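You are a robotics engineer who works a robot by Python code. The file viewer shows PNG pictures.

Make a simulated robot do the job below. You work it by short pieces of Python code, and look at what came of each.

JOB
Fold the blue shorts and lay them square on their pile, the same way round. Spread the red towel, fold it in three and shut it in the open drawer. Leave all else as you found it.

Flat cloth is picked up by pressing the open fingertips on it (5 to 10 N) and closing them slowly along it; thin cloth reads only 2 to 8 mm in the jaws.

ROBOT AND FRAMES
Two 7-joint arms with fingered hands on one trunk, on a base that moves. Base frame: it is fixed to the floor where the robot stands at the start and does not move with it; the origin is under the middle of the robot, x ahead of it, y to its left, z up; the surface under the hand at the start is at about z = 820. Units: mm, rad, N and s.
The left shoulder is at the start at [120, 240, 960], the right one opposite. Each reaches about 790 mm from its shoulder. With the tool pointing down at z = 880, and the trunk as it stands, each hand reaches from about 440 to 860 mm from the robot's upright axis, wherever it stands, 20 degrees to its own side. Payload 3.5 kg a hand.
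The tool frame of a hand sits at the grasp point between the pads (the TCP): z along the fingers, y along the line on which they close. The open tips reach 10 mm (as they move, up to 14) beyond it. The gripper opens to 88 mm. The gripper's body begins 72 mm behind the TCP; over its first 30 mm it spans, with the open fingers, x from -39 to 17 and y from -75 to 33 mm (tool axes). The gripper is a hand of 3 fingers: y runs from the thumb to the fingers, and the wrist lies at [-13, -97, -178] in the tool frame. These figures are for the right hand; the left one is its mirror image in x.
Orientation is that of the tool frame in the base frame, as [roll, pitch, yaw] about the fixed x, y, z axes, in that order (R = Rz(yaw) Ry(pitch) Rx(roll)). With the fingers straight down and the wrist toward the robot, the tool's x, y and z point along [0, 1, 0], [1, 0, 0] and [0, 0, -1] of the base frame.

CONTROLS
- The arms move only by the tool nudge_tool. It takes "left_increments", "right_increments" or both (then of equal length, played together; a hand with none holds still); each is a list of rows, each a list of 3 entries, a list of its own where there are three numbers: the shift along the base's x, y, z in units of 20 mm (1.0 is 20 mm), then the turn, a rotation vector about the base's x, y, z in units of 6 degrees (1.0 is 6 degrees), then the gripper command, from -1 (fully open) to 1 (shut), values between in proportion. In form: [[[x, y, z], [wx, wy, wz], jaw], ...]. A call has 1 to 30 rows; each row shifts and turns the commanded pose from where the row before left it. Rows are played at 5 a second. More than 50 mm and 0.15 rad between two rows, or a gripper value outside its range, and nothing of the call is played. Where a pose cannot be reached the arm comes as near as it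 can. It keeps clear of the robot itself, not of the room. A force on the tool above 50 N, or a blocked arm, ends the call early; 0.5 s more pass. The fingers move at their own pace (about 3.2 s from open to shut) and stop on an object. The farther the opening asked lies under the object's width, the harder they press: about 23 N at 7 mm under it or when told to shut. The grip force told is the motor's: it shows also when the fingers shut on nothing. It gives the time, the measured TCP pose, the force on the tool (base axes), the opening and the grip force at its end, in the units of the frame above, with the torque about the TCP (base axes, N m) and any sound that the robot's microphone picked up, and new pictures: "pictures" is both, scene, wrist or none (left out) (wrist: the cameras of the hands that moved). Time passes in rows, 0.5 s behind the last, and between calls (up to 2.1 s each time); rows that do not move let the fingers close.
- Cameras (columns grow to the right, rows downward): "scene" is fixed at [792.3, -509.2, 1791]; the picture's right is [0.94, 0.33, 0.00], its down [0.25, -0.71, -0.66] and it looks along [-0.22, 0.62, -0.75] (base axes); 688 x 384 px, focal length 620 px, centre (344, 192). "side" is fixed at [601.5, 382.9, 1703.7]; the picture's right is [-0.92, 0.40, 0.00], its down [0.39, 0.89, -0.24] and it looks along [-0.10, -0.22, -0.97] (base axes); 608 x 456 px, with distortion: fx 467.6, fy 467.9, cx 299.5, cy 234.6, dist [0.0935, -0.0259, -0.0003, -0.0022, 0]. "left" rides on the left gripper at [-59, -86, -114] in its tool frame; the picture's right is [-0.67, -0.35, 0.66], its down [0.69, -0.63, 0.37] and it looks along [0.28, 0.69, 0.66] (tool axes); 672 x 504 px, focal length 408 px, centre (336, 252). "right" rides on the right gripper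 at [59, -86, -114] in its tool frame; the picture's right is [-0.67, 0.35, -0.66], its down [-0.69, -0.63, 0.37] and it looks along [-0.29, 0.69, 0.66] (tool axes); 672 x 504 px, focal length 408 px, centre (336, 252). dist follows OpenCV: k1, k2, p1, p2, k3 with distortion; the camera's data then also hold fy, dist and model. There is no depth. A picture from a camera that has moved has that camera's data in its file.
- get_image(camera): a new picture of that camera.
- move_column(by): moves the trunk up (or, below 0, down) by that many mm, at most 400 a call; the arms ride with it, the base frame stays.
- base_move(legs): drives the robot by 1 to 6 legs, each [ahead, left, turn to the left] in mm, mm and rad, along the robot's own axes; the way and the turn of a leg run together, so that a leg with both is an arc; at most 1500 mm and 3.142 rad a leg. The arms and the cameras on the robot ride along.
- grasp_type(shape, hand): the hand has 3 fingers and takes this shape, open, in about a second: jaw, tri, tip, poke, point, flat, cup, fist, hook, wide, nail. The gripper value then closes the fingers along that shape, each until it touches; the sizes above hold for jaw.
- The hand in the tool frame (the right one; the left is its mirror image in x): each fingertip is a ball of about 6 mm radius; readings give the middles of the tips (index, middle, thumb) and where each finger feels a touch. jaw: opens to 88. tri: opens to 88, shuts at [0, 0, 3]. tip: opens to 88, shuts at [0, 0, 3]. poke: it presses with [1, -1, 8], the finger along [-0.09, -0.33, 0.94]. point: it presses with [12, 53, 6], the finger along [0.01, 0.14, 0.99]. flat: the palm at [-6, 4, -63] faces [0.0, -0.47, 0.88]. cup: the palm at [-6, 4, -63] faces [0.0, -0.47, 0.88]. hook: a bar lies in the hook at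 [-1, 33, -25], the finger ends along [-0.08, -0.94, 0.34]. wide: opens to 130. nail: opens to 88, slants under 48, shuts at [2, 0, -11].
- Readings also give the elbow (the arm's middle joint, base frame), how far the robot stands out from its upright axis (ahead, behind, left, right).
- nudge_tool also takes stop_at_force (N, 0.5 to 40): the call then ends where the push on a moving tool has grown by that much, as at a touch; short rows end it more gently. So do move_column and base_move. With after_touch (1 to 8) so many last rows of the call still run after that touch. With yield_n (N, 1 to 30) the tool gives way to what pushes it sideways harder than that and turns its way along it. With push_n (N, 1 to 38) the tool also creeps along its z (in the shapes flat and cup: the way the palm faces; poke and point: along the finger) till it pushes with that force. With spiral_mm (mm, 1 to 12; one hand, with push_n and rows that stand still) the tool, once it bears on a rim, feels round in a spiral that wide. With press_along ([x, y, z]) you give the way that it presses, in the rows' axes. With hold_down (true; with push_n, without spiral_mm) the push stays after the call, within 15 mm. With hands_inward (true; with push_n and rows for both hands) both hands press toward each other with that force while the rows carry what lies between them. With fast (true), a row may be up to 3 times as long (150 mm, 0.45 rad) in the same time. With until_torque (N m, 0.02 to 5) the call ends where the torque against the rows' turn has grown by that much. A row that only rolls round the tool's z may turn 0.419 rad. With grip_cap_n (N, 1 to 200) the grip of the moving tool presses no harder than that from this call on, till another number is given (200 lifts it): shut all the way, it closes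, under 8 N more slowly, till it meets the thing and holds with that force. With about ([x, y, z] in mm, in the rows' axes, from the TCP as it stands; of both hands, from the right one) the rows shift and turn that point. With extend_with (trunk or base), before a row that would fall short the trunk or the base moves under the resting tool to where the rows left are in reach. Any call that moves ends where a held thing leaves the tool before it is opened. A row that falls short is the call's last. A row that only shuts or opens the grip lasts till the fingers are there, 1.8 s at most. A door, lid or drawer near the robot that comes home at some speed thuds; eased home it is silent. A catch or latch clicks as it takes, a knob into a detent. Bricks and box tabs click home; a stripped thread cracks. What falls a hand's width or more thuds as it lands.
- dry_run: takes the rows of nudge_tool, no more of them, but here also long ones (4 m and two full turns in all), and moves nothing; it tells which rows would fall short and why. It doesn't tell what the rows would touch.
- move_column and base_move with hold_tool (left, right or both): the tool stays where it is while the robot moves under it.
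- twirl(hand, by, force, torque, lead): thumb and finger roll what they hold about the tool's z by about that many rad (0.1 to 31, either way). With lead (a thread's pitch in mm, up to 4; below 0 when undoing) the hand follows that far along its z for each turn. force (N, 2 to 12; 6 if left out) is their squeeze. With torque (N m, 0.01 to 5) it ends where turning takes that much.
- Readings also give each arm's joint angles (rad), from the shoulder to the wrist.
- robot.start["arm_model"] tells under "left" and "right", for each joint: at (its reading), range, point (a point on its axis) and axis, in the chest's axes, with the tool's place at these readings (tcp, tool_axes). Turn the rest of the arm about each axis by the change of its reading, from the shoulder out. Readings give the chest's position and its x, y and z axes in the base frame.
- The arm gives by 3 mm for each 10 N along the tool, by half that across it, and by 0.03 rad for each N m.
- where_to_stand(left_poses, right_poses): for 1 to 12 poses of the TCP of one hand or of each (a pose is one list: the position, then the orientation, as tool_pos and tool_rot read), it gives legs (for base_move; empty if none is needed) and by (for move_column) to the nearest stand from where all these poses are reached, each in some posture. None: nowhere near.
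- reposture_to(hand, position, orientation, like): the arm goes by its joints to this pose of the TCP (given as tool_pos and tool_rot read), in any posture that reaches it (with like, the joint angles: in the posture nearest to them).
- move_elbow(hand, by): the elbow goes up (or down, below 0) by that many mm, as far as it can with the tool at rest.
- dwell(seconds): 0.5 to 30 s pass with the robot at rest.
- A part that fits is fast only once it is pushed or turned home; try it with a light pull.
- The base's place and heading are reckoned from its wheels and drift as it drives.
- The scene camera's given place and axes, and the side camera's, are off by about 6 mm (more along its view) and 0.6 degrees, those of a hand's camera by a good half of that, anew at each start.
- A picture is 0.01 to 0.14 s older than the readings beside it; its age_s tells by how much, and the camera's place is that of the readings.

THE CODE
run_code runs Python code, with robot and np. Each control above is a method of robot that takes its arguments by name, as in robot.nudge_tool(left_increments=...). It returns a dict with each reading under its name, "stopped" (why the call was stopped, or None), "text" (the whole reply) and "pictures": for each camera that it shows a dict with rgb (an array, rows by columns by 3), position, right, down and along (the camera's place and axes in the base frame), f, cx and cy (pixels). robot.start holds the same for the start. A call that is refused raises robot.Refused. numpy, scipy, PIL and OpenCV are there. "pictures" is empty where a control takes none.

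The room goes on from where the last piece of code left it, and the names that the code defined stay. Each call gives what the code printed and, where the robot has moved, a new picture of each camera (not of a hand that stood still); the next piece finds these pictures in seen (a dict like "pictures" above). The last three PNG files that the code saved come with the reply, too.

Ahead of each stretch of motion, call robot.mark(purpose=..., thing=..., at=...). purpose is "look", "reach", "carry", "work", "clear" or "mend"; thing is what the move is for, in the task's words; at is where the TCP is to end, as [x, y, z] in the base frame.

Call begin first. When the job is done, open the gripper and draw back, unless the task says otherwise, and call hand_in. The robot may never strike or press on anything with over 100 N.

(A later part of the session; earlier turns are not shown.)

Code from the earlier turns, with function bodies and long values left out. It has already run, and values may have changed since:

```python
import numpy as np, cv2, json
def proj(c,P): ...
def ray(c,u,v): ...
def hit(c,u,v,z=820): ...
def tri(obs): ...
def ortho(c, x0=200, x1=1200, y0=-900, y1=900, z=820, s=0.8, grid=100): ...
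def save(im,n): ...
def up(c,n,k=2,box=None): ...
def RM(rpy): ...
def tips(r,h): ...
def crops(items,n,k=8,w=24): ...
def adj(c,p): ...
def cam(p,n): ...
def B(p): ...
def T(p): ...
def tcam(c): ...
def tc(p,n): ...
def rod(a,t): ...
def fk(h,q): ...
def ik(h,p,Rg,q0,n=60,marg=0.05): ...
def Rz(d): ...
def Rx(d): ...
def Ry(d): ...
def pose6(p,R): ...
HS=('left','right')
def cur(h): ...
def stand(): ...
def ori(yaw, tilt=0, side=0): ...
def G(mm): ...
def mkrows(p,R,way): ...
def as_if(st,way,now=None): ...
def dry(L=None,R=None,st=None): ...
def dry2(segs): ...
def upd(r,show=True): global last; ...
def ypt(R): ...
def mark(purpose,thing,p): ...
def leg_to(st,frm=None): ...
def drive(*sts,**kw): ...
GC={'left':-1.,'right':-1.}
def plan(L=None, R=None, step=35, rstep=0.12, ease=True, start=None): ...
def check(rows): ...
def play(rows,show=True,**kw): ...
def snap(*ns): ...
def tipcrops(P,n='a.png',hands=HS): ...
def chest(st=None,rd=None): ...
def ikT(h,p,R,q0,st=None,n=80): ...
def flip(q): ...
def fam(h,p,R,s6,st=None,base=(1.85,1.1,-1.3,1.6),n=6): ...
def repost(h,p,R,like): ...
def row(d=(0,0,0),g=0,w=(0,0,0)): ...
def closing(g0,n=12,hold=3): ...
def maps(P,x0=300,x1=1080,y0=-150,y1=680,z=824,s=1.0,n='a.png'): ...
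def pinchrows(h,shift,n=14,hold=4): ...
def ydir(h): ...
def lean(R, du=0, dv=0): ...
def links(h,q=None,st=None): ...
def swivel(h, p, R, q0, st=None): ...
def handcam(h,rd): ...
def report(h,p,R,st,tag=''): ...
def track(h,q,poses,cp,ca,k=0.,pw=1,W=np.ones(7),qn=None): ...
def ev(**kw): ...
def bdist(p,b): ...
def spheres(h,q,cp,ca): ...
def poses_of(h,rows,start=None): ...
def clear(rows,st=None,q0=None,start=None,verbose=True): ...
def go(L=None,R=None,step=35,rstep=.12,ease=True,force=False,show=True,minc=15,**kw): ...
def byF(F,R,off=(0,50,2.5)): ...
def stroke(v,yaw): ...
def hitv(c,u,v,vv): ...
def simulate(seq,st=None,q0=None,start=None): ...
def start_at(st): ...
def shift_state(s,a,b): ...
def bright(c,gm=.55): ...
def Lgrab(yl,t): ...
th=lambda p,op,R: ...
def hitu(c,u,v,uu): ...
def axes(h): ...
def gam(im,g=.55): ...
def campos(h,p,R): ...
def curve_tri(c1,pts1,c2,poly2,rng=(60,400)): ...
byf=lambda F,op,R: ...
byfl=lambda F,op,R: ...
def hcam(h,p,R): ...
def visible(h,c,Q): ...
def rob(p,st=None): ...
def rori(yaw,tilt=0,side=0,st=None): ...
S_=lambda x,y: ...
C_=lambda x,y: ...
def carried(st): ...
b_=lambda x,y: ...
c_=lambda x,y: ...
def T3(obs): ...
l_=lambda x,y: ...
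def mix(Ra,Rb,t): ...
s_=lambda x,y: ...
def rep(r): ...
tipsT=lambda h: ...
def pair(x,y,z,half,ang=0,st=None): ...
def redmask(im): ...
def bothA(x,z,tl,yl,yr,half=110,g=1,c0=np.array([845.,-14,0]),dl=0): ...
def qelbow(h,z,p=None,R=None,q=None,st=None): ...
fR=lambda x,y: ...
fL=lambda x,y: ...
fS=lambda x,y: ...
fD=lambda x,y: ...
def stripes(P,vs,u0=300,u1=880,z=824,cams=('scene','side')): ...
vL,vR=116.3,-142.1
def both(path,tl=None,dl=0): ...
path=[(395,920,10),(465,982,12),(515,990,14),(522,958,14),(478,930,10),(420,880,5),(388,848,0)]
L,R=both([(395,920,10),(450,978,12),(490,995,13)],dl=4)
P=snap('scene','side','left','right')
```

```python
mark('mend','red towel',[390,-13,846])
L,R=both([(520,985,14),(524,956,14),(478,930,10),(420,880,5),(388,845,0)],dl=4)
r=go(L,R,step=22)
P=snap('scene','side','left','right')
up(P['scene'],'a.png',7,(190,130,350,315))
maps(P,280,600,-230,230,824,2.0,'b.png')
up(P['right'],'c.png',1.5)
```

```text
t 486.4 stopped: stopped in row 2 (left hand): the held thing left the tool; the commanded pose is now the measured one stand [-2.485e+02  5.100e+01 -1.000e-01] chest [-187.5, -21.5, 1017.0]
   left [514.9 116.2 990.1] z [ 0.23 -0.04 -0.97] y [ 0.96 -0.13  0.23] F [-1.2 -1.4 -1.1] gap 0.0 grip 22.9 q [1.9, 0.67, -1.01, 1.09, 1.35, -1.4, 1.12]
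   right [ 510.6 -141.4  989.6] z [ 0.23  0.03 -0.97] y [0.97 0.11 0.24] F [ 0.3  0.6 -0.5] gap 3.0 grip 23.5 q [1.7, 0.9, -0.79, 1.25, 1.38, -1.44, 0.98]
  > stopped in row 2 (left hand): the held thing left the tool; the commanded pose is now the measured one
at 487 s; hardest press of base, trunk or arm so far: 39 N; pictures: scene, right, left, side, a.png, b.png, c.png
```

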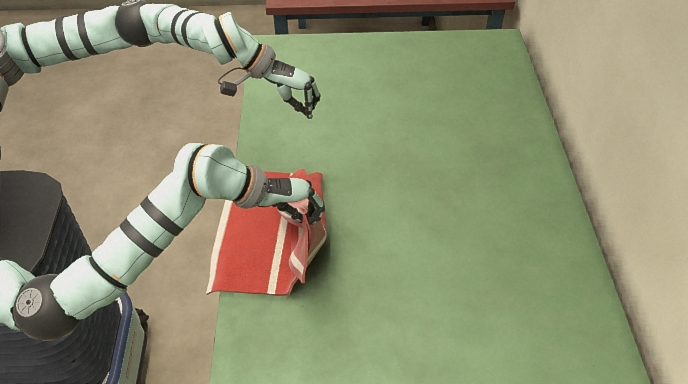

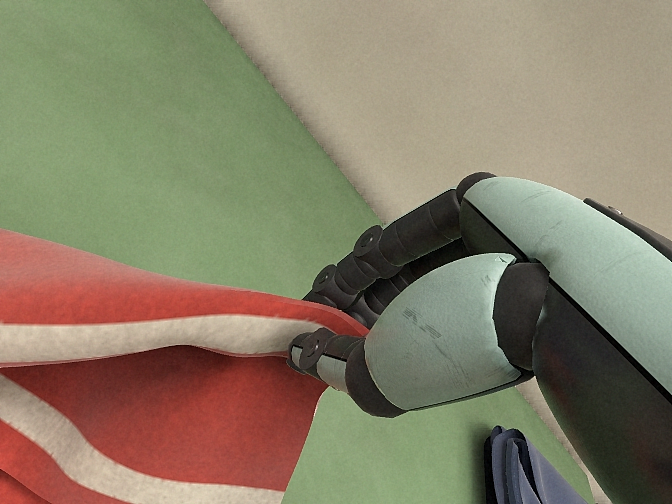

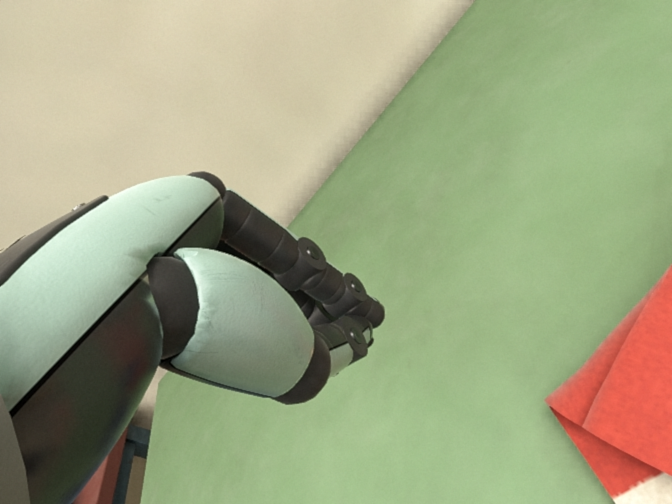

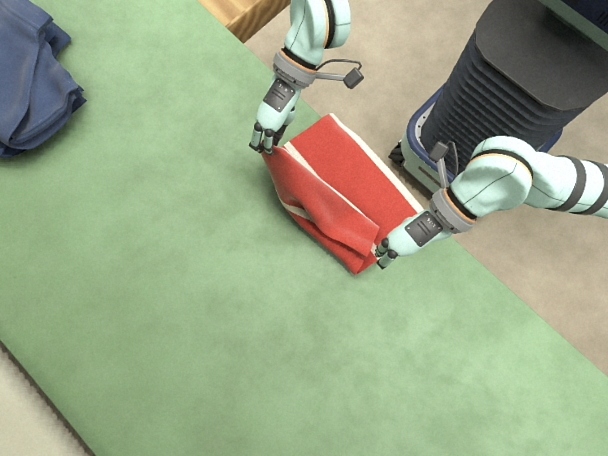

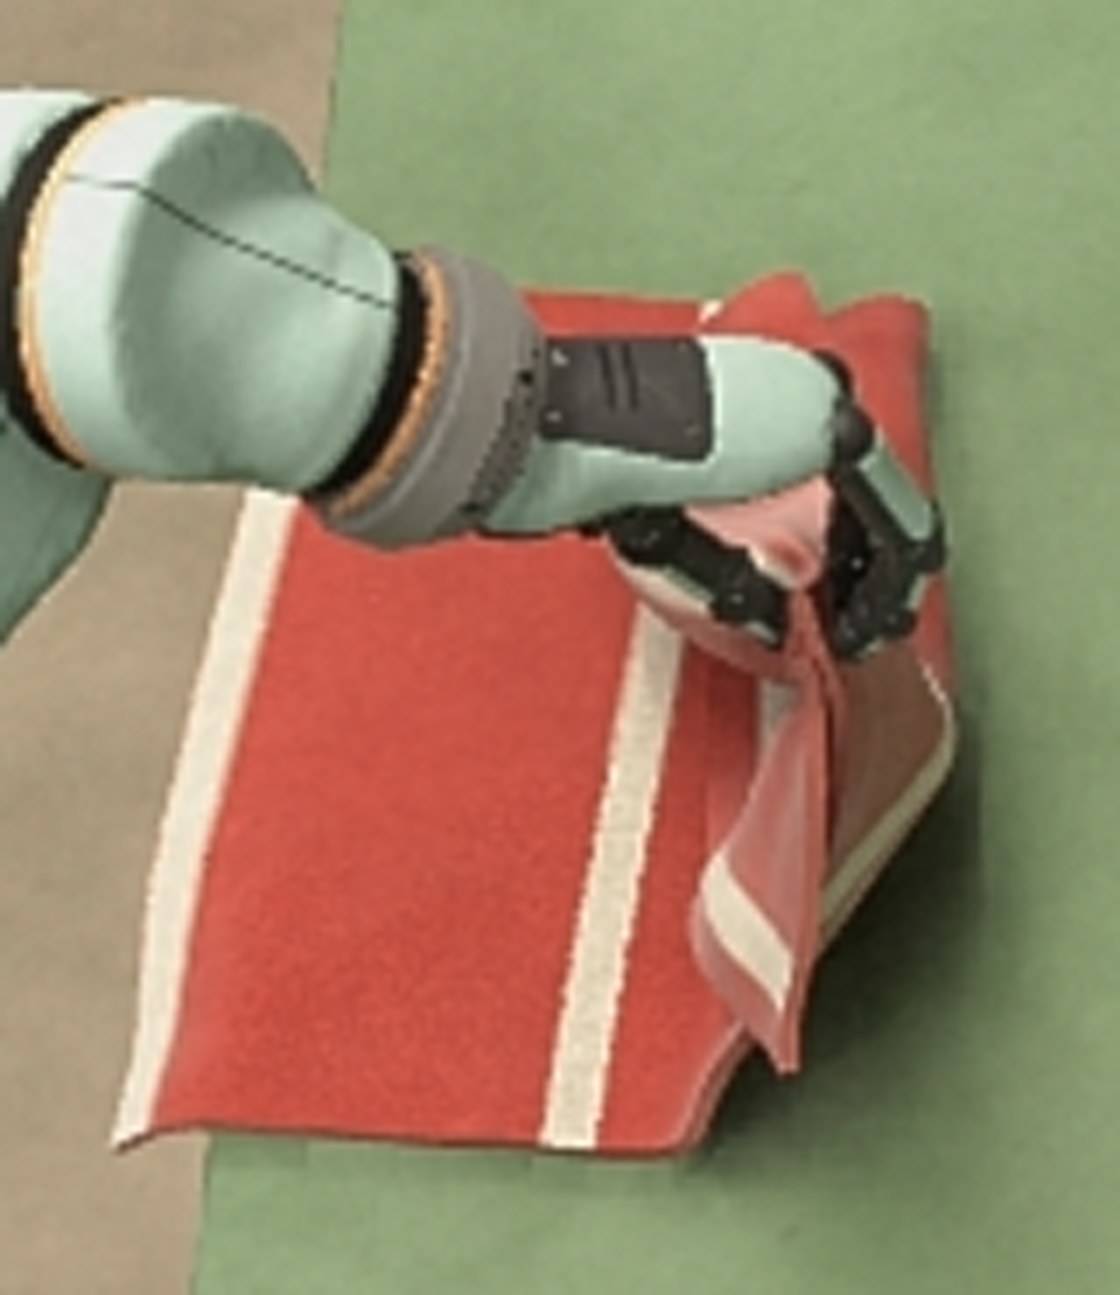

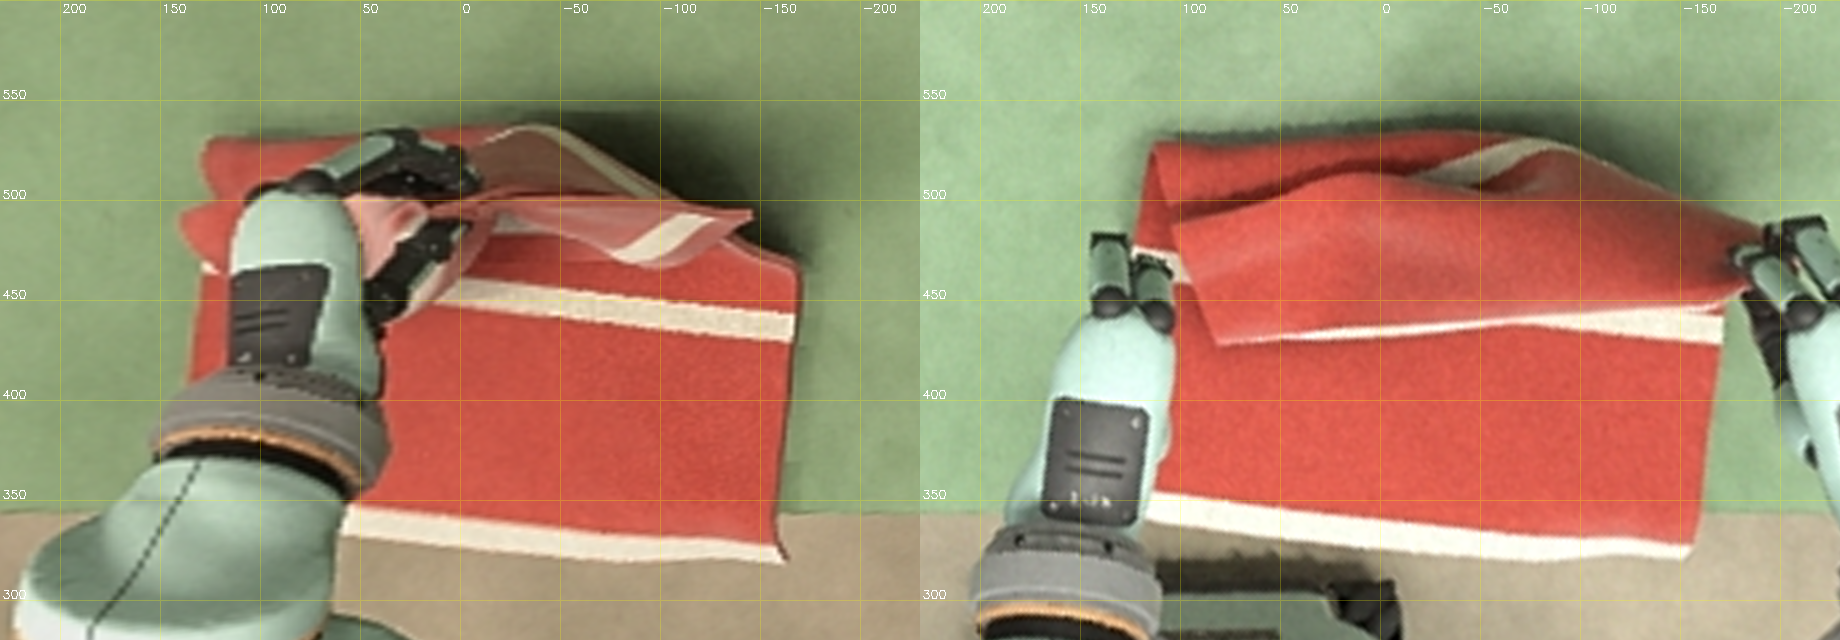

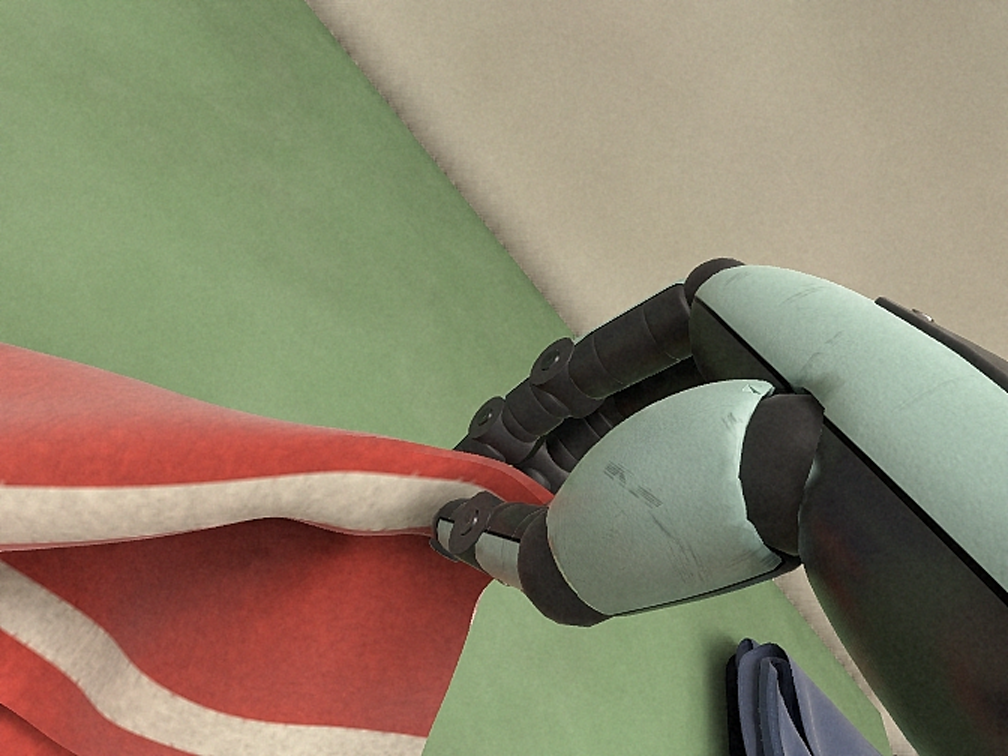

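```python
P=snap('scene','side','left','right')
up(P['side'],'a.png',7,(250,100,430,285))
up(P['left'],'b.png',4,(470,250,672,504))
up(P['right'],'c.png',2,(0,200,400,504))
```

```text
at 487 s; hardest press of base, trunk or arm so far: 39 N; pictures: a.png, b.png, c.png
```

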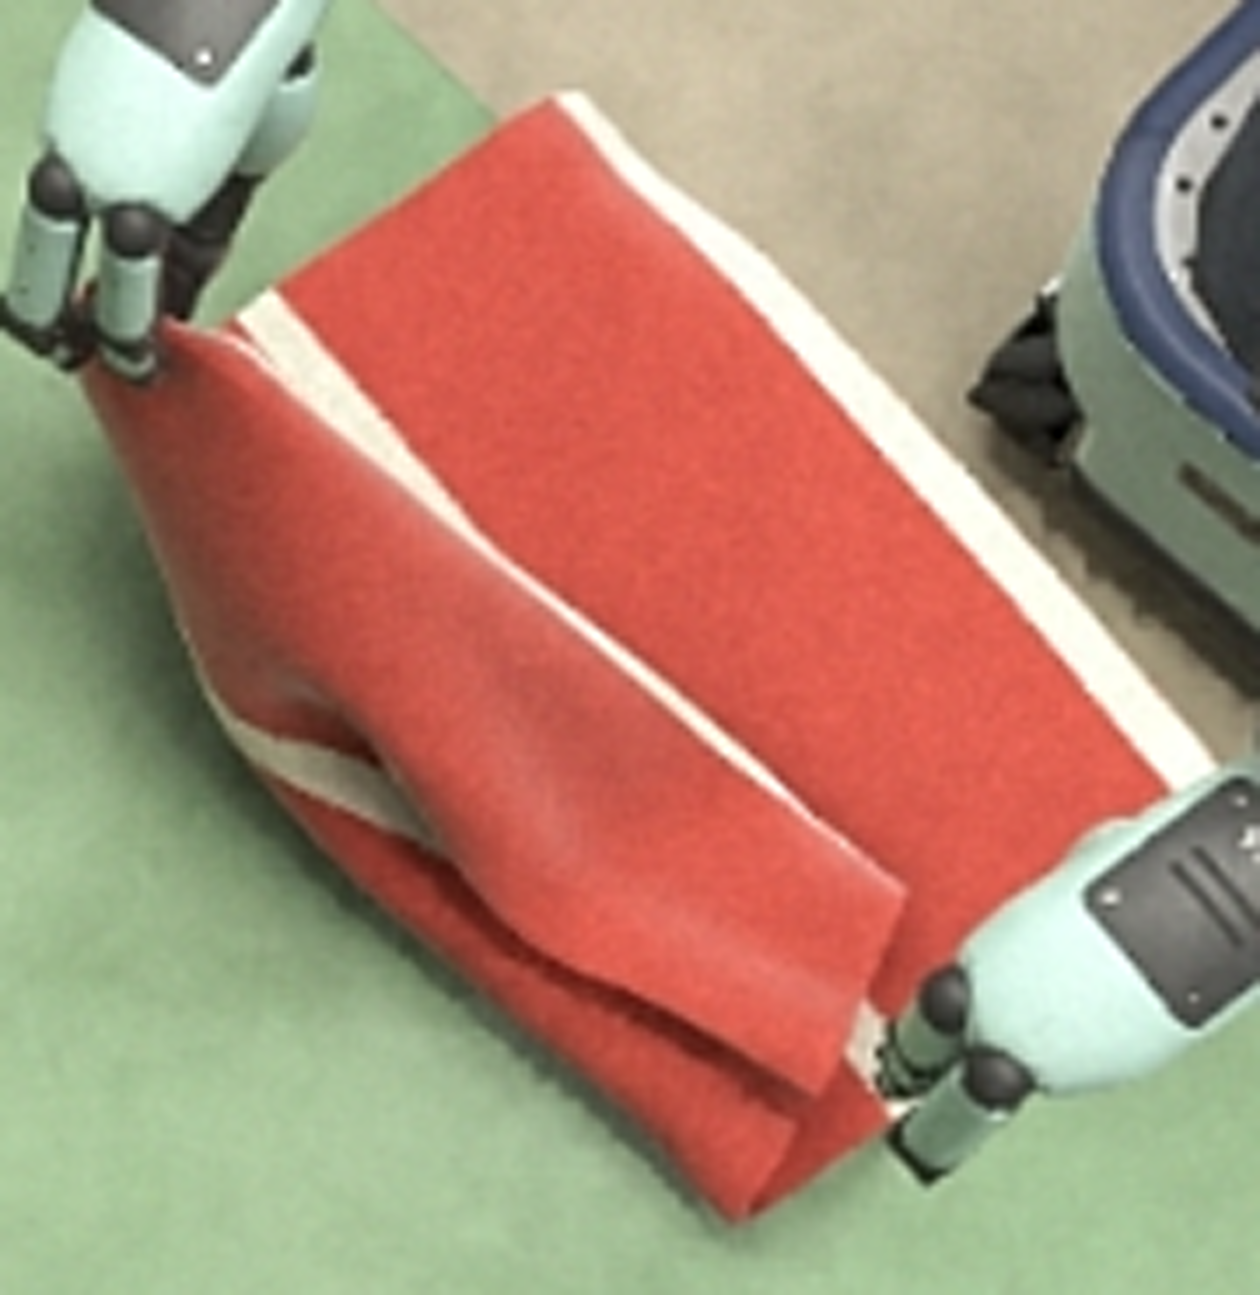

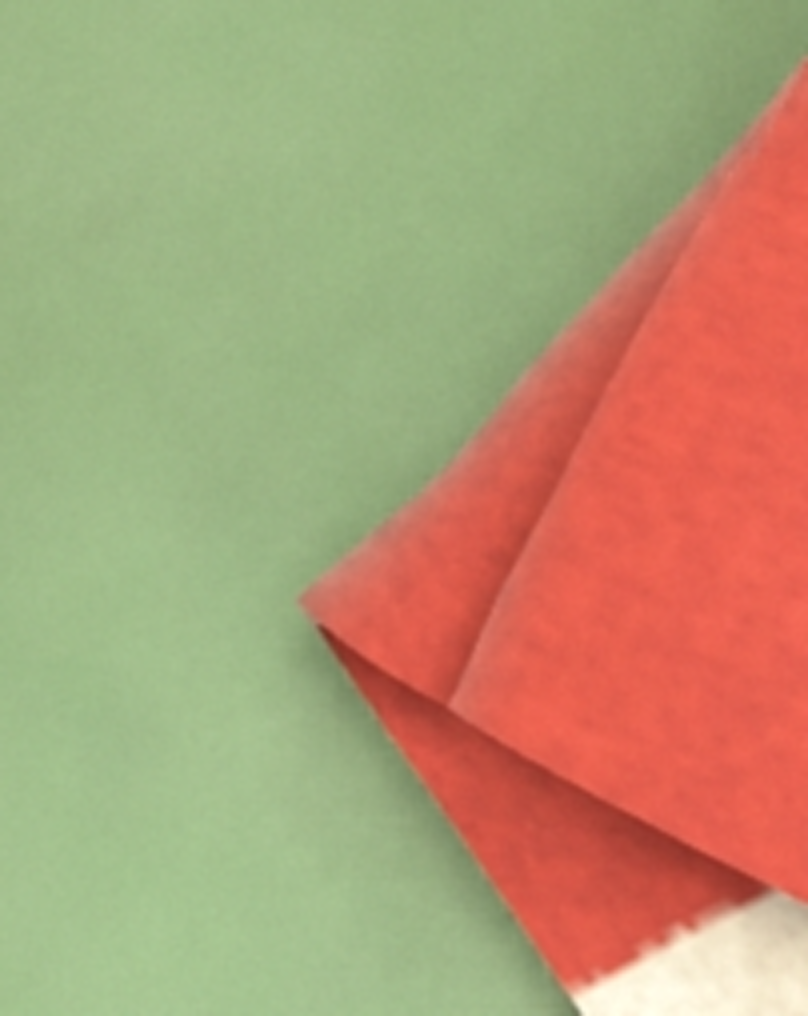

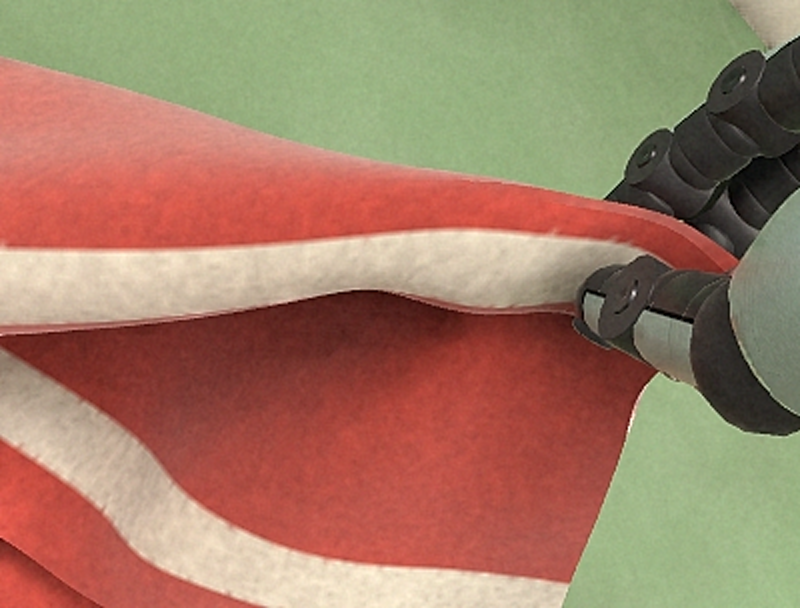

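```python
cs,cc,cl=tc(P,'side'),tc(P,'scene'),tc(P,'left')
def sp(x,y): return (250+x/7-.43,100+y/7-.43)
def lp(x,y): return (470+x/4-.37,250+y/4-.37)
def cp_(x,y): return (190+x/7-.43,130+y/7-.43)
print('far fold', T3([(cs,*sp(742,1222)),(cl,*lp(302,600))]))
print('mid fold', T3([(cs,*sp(818,1096)),(cl,*lp(450,705))]))
print('mid fold scene', T3([(cs,*sp(818,1096)),(cc,*cp_(795,272))]))
print('stripe', T3([(cs,*sp(890,1112)),(cl,*lp(570,990))]))
for z in (835,845,855,865): print(z, hit(cs,*sp(905,888),z).round(), hit(cs,*sp(810,820),z).round())
print(tipsT('left'))
```

```text
far fold (array([531., 107., 835.]), array([7.6, 7.6]))
mid fold (array([497., 100., 859.]), array([6.6, 6.6]))
mid fold scene (array([495., 106., 860.]), array([0.8, 0.8]))
stripe (array([479., 116., 828.]), array([5.8, 5.8]))
835 [431.  82. 835.] [436.  50. 835.]
845 [434.  82. 845.] [439.  51. 845.]
855 [437.  83. 855.] [442.  52. 855.]
865 [440.  84. 865.] [445.  53. 865.]
[[519.8839678  110.61974357 987.35727116]
 [514.17401276 125.2687898  991.13905089]
 [518.21661467 116.72339133 991.37042672]]
at 487 s; hardest press of base, trunk or arm so far: 39 N; pictures: none, as the robot has not moved
```

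```python
GC
print(GC, stand())
RL=ori(-10,38)
pre=([412,52,897],RL,G(52)); grip=([452,49,856],RL,G(52))
q,s=simulate([('pre',[([450,85,965],ori(-9,24),G(30)),pre],None),('grip',[grip],None),
  ('lift',[([470,80,920],ori(-9,36),1),([520,112,975],ori(-8,34),1)],[([515,-141,985],ori(6,22),1),([520,-141,975],ori(6,30),1)])])
st=(-185,51,0)
d=np.array([63.5,0,0])
s2={h:(s[h][0]+d,s[h][1]) for h in HS}
q2,s3=simulate([('lay',[([640,112,925],ori(-8,40),1),([690,112,862],ori(-8,42),1)],[([630,-141,925],ori(6,40),1),([672,-141,862],ori(6,44),1)])],st,q,s2)
q3,s4=simulate([('pinch',[([600,105,900],ori(-6,20),G(50)),([500,100,860],ori(-5,0),G(50)),([500,100,832],ori(-5,0),G(50))],[([590,-145,900],ori(4,20),G(50)),([480,-150,860],ori(-3,0),G(50)),([480,-150,832],ori(-3,0),G(50))])],st,q2,s3)
for t in (0,15,30):
    q4,s5=simulate([('lift%d'%t,[([480,110,1000],ori(-8,t/2),1),([400,110,1170],ori(-8,t),1),([315,110,1185],ori(-8,t),1),([315,110,1110],ori(-8,t),1),([560,110,1000],ori(-8,15),1),([490,110,1000],ori(-8,10),1),([335,110,848],ori(-8,0),1)],
     [([480,-140,1000],ori(6,t/2),1),([400,-140,1170],ori(6,t),1),([315,-140,1185],ori(6,t),1),([315,-140,1110],ori(6,t),1),([560,-140,1000],ori(6,15),1),([490,-140,1000],ori(6,10),1),([335,-140,848],ori(6,0),1)])],st,q3,s4)
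```

```text
{'left': 1.0, 'right': 1.0} [-2.48498785e+02  5.10354189e+01 -5.05615802e-02]
pre
  clr left (104, 'cuff', 'table', 6) elbow end [162. 375. 967.] q [1.58, 0.73, -1.16, 1.84, 0.58, -1.52, 1.88] margin 0.67 err 0
grip
  clr left (54, 'cuff', 'table', 3) elbow end [163. 360. 952.] q [1.56, 0.67, -1.22, 1.64, 0.43, -1.32, 1.85] margin 0.70 err 0
lift
  clr left (65, 'cam', 'table', 0) elbow end [ 167.  373. 1032.] q [1.78, 0.79, -1.14, 1.4, 0.82, -1.13, 1.47] margin 0.85 err 0
  clr right (162, 'elbow', 'drawer', 6) elbow end [ 137. -343.  992.] q [1.53, 0.95, -0.77, 1.46, 0.97, -1.16, 1.11] margin 1.05 err 0
lay
  clr left (43, 'cam', 'table', 6) elbow end [239. 260. 968.] q [1.7, 0.36, -1.2, 0.51, 0.19, -0.41, 1.5] margin 0.48 err 0
  clr right (38, 'cam', 'table', 6) elbow end [ 214. -279.  918.] q [1.39, 0.66, -0.75, 0.96, 0.19, -0.49, 1.16] margin 0.92 err 0
pinch
  clr left (56, 'cam', 'table', 0) elbow end [ 235.  353. 1001.] q [1.71, 0.69, -1.18, 1.38, 1.38, -1.48, 1.46] margin 0.61 err 0
  clr right (52, 'cam', 'table', 0) elbow end [ 185. -362.  972.] q [1.43, 1.01, -0.9, 1.64, 1.38, -1.6, 1.45] margin 0.85 err 0
lift0
  clr left (110, 'cuff', 'table', 0) elbow end [ 210.  422. 1017.] q [1.68, 0.94, -1.18, 2.14, 1.52, -1.82, 2.01] margin 0.37 err 0
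  clr right (110, 'cuff', 'table', 0) elbow end [ 127. -426. 1001.] q [1.34, 1.3, -0.87, 2.27, 1.5, -1.68, 1.7] margin 0.24 err 0
lift15
  clr left (109, 'cuff', 'table', 0) elbow end [ 210.  422. 1024.] q [1.71, 0.95, -1.21, 2.14, 1.51, -1.79, 2.01] margin 0.37 err 0
  clr right (109, 'cuff', 'table', 0) elbow end [ 127. -426. 1003.] q [1.34, 1.31, -0.88, 2.27, 1.5, -1.67, 1.7] margin 0.24 err 0
lift30
  clr left (108, 'cuff', 'table', 0) elbow end [ 210.  422. 1028.] q [1.72, 0.95, -1.23, 2.14, 1.51, -1.78, 2.01] margin 0.27 err 0
  clr right (108, 'cuff', 'table', 0) elbow end [ 127. -426. 1004.] q [1.35, 1.31, -0.88, 2.27, 1.5, -1.67, 1.7] margin 0.16 err 0
at 487 s; hardest press of base, trunk or arm so far: 39 N; pictures: none, as the robot has not moved
```

```python
mark('mend','red towel',[452,49,856])
r=go([([450,85,965],ori(-9,24),G(30)),([410,52,895],RL,G(52))],None,step=28,rstep=.1)
P=snap('scene','side','left','right')
up(P['left'],'a.png',2)
up(P['side'],'b.png',6,(250,100,450,285))
print(tipsT('left'))
```

```text
t 489.1 stopped: None stand [-2.485e+02  5.100e+01 -1.000e-01] chest [-188.4, -22.0, 1018.0]
   left [409.2  52.  895.2] z [ 0.61 -0.11 -0.79] y [ 0.78 -0.14  0.62] F [-0.2 -1.5 -1.1] gap 50.0 grip 0.0 q [1.57, 0.73, -1.16, 1.86, 0.57, -1.53, 1.88]
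   right [ 509.9 -141.6  989.9] z [ 0.24  0.03 -0.97] y [0.97 0.11 0.24] F [ 1.3  0.8 -0.7] gap 3.0 grip 22.6 q [1.7, 0.9, -0.79, 1.25, 1.37, -1.44, 0.98]
[[434.99160164  42.47709331 912.35502138]
 [436.22226522  56.57905783 912.00851918]
 [386.42495309  56.37938555 873.36660106]]
at 489 s; hardest press of base, trunk or arm so far: 39 N; pictures: scene, left, side, a.png, b.png
```

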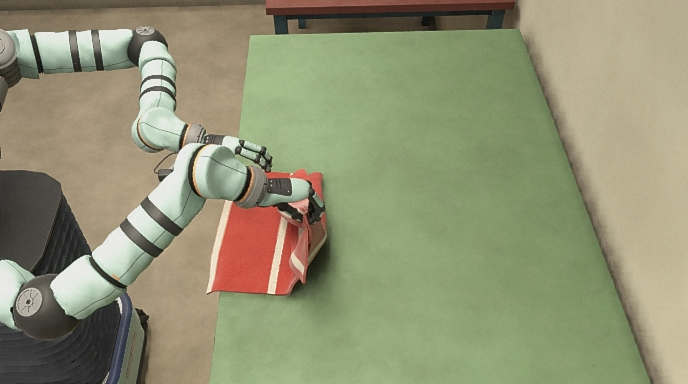

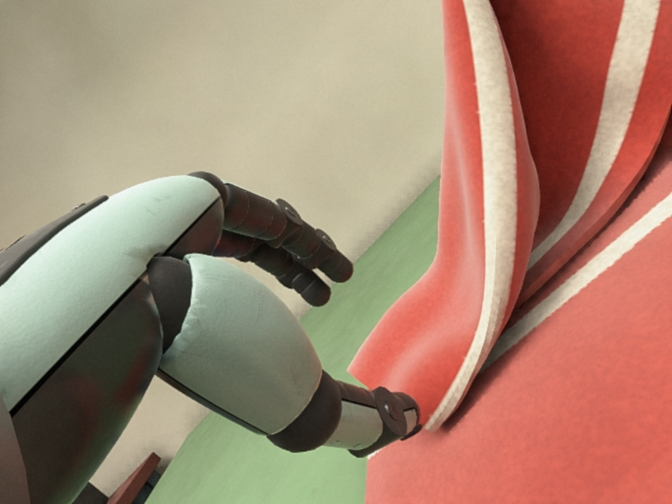

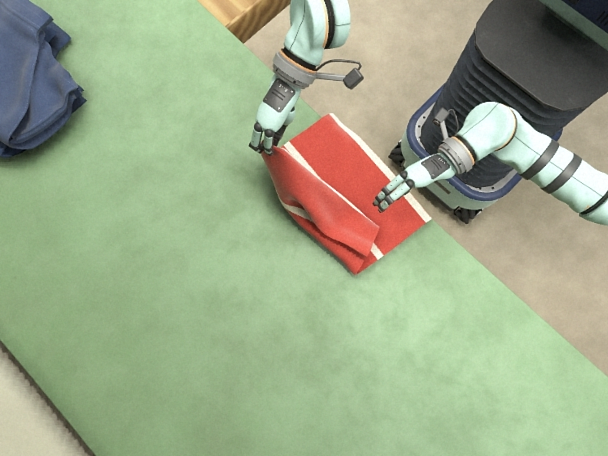

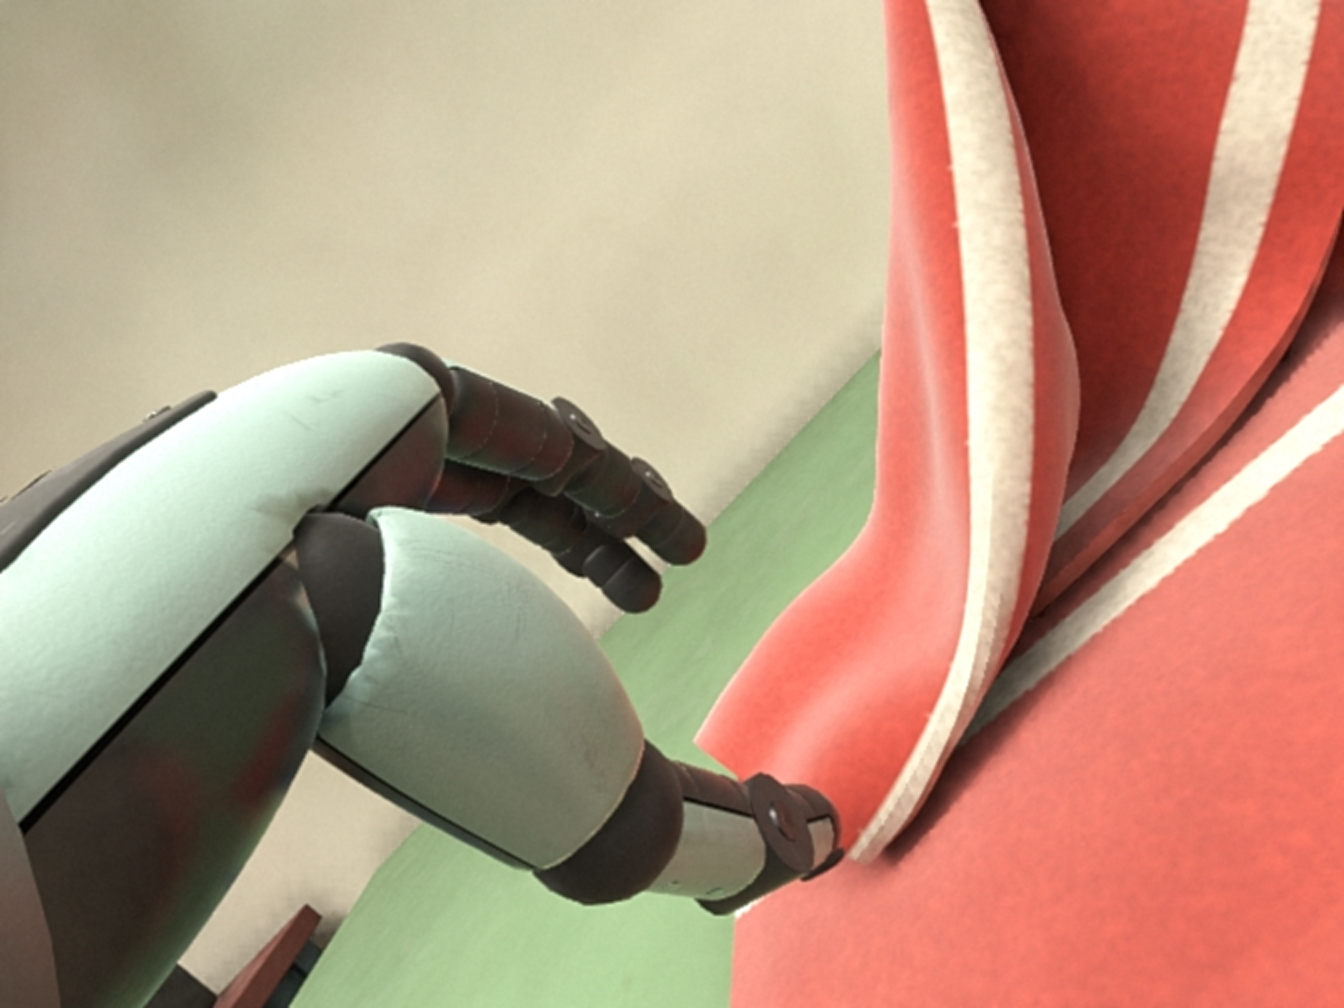

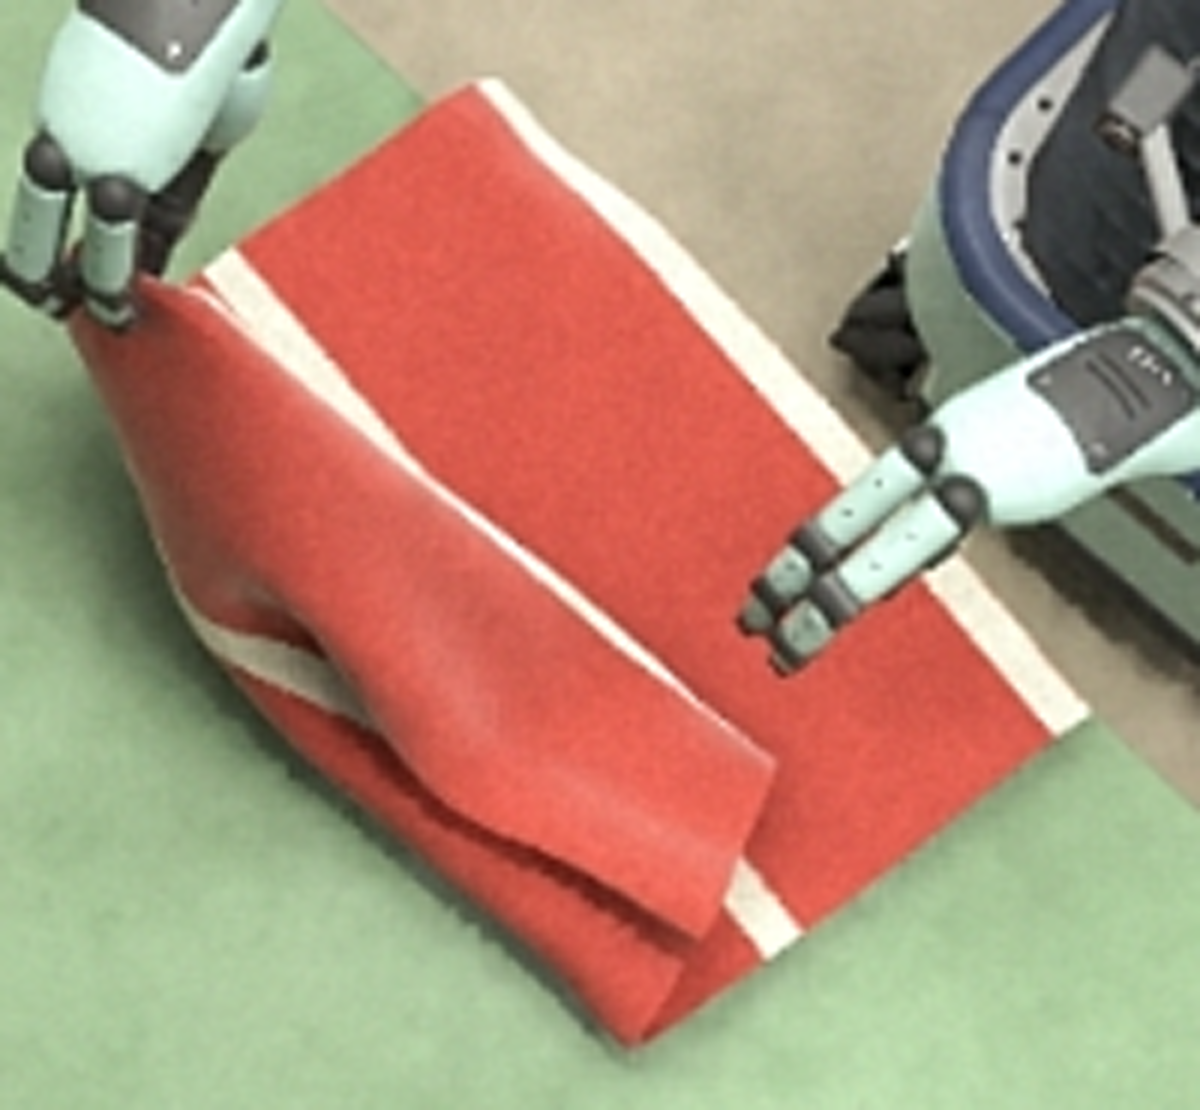

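```python
cs,cl=tc(P,'side'),tc(P,'left')
print(cs.keys())
def shifted(c,d):
    c=dict(c); k='position' if 'position' in c else 'p'
    c[k]=np.array(c[k],float)+np.array(d,float); return c
cs2=shifted(cs,(0,-13,0))
def sp(x,y): return (250+x/6-.42,100+y/6-.42)
def lp(x,y): return (x/2-.25,y/2-.25)
print('corner',T3([(cs2,*sp(775,763)),(cl,*lp(850,850))]))
print('midfold',T3([(cs2,*sp(700,938)),(cl,*lp(697,742))]))
# crease silhouette (side) against the stripe's centre line (left camera)
poly=np.array([lp(855,856),lp(900,805),lp(940,740),lp(975,670),lp(993,580),lp(1000,450),lp(998,300),lp(985,130)])
dense=np.vstack([np.linspace(poly[i],poly[i+1],30) for i in range(len(poly)-1)])
for pt in [(775,763),(740,738),(700,708),(650,665),(560,585),(440,490)]:
    o,d=ray(cs2,*sp(*pt)); zs=np.arange(825,980,.5); X=np.array([o+d*(z-o[2])/d[2] for z in zs])
    uv=proj(cl,X)[0]; e=np.linalg.norm(uv[:,None]-dense[None],axis=2).min(1); i=e.argmin(); print(pt,X[i].round(),e[i].round(1))
```

```text
dict_keys(['position', 'right', 'down', 'along', 'f', 'cx', 'cy', 'fy', 'dist', 'model', 'age_s', 'rgb'])
corner (array([432.,  68., 835.]), array([0.8, 0.8]))
midfold (array([495.,  92., 856.]), array([0.1, 0.1]))
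(775, 763) [431.  69. 833.] 3.1
(740, 738) [433.  55. 833.] 0.6
(700, 708) [436.  40. 836.] 0.3
(650, 665) [439.  19. 842.] 0.7
(560, 585) [447. -15. 866.] 0.1
(440, 490) [462. -56. 901.] 0.5
at 489 s; hardest press of base, trunk or arm so far: 39 N; pictures: none, as the robot has not moved
```

```python
print(th([0,0,0],52,np.eye(3)), th([0,0,0],0,np.eye(3)))
RL=ori(-8,26)
p0=th([417,50,831.5],52,RL)
r=go([(p0+[-4,0,16],RL,G(52)),(p0,RL,G(52))],None,step=18,rstep=.1)
print(tipsT('left'))
ops=np.linspace(52,0,12)[1:]
ps=[th(np.array([417,50,831.5])+np.array([29,-4,2.5])*(1-o/52),max(o,4),RL) for o in ops]
rows=[];pp=p0
for p,o in zip(ps,ops): rows.append(row(p-pp,G(o))); pp=p
rows+=[row(g=1)]*3
r=play({'left':rows})
print(tipsT('left'))
P=snap('scene','side','left')
up(P['left'],'a.png',2)
up(P['side'],'b.png',6,(250,100,450,285))
```

```text
[ 0. 32. -3.] [ 0.  6. -3.]
t 490.6 stopped: None stand [-2.485e+02  5.100e+01 -1.000e-01] chest [-188.4, -22.1, 1018.0]
   left [443.9  46.1 847.9] z [ 0.43 -0.06 -0.9 ] y [ 0.89 -0.13  0.44] F [-1.9 -0.4 -1.5] gap 50.8 grip 0.0 q [1.6, 0.63, -1.17, 1.58, 0.74, -1.41, 1.73]
   right [ 509.8 -141.7  990.1] z [ 0.24  0.03 -0.97] y [0.97 0.11 0.24] F [ 1.3  0.8 -0.6] gap 3.0 grip 23.5 q [1.7, 0.9, -0.79, 1.25, 1.37, -1.44, 0.98]
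[[472.99218753  36.99068625 858.93209837]
 [475.15143245  50.72334122 859.18079295]
 [416.92718143  50.17975017 831.45749767]]
t 495.1 stopped: stopped in row 13 (left hand): the held thing left the tool; the commanded pose is now the measured one stand [-2.485e+02  5.100e+01 -1.000e-01] chest [-188.1, -21.9, 1017.2]
   left [451.2  44.4 840.5] z [ 0.43 -0.06 -0.9 ] y [ 0.89 -0.13  0.44] F [ 0.4  0.6 -0.6] gap 0.0 grip 0.0 q [1.61, 0.62, -1.2, 1.54, 0.72, -1.37, 1.73]
   right [ 509.8 -141.7  990.1] z [ 0.24  0.03 -0.97] y [0.97 0.11 0.24] F [ 1.8  0.7 -0.7] gap 3.0 grip 23.2 q [1.7, 0.9, -0.79, 1.25, 1.37, -1.44, 0.98]
  > stopped in row 13 (left hand): the held thing left the tool; the commanded pose is now the measured one
[[458.95378983  39.36477588 840.81013448]
 [456.46436977  52.94720142 839.04647237]
 [451.86376554  45.21043887 840.00404528]]
at 496 s; hardest press of base, trunk or arm so far: 39 N; pictures: scene, left, side, a.png, b.png
```

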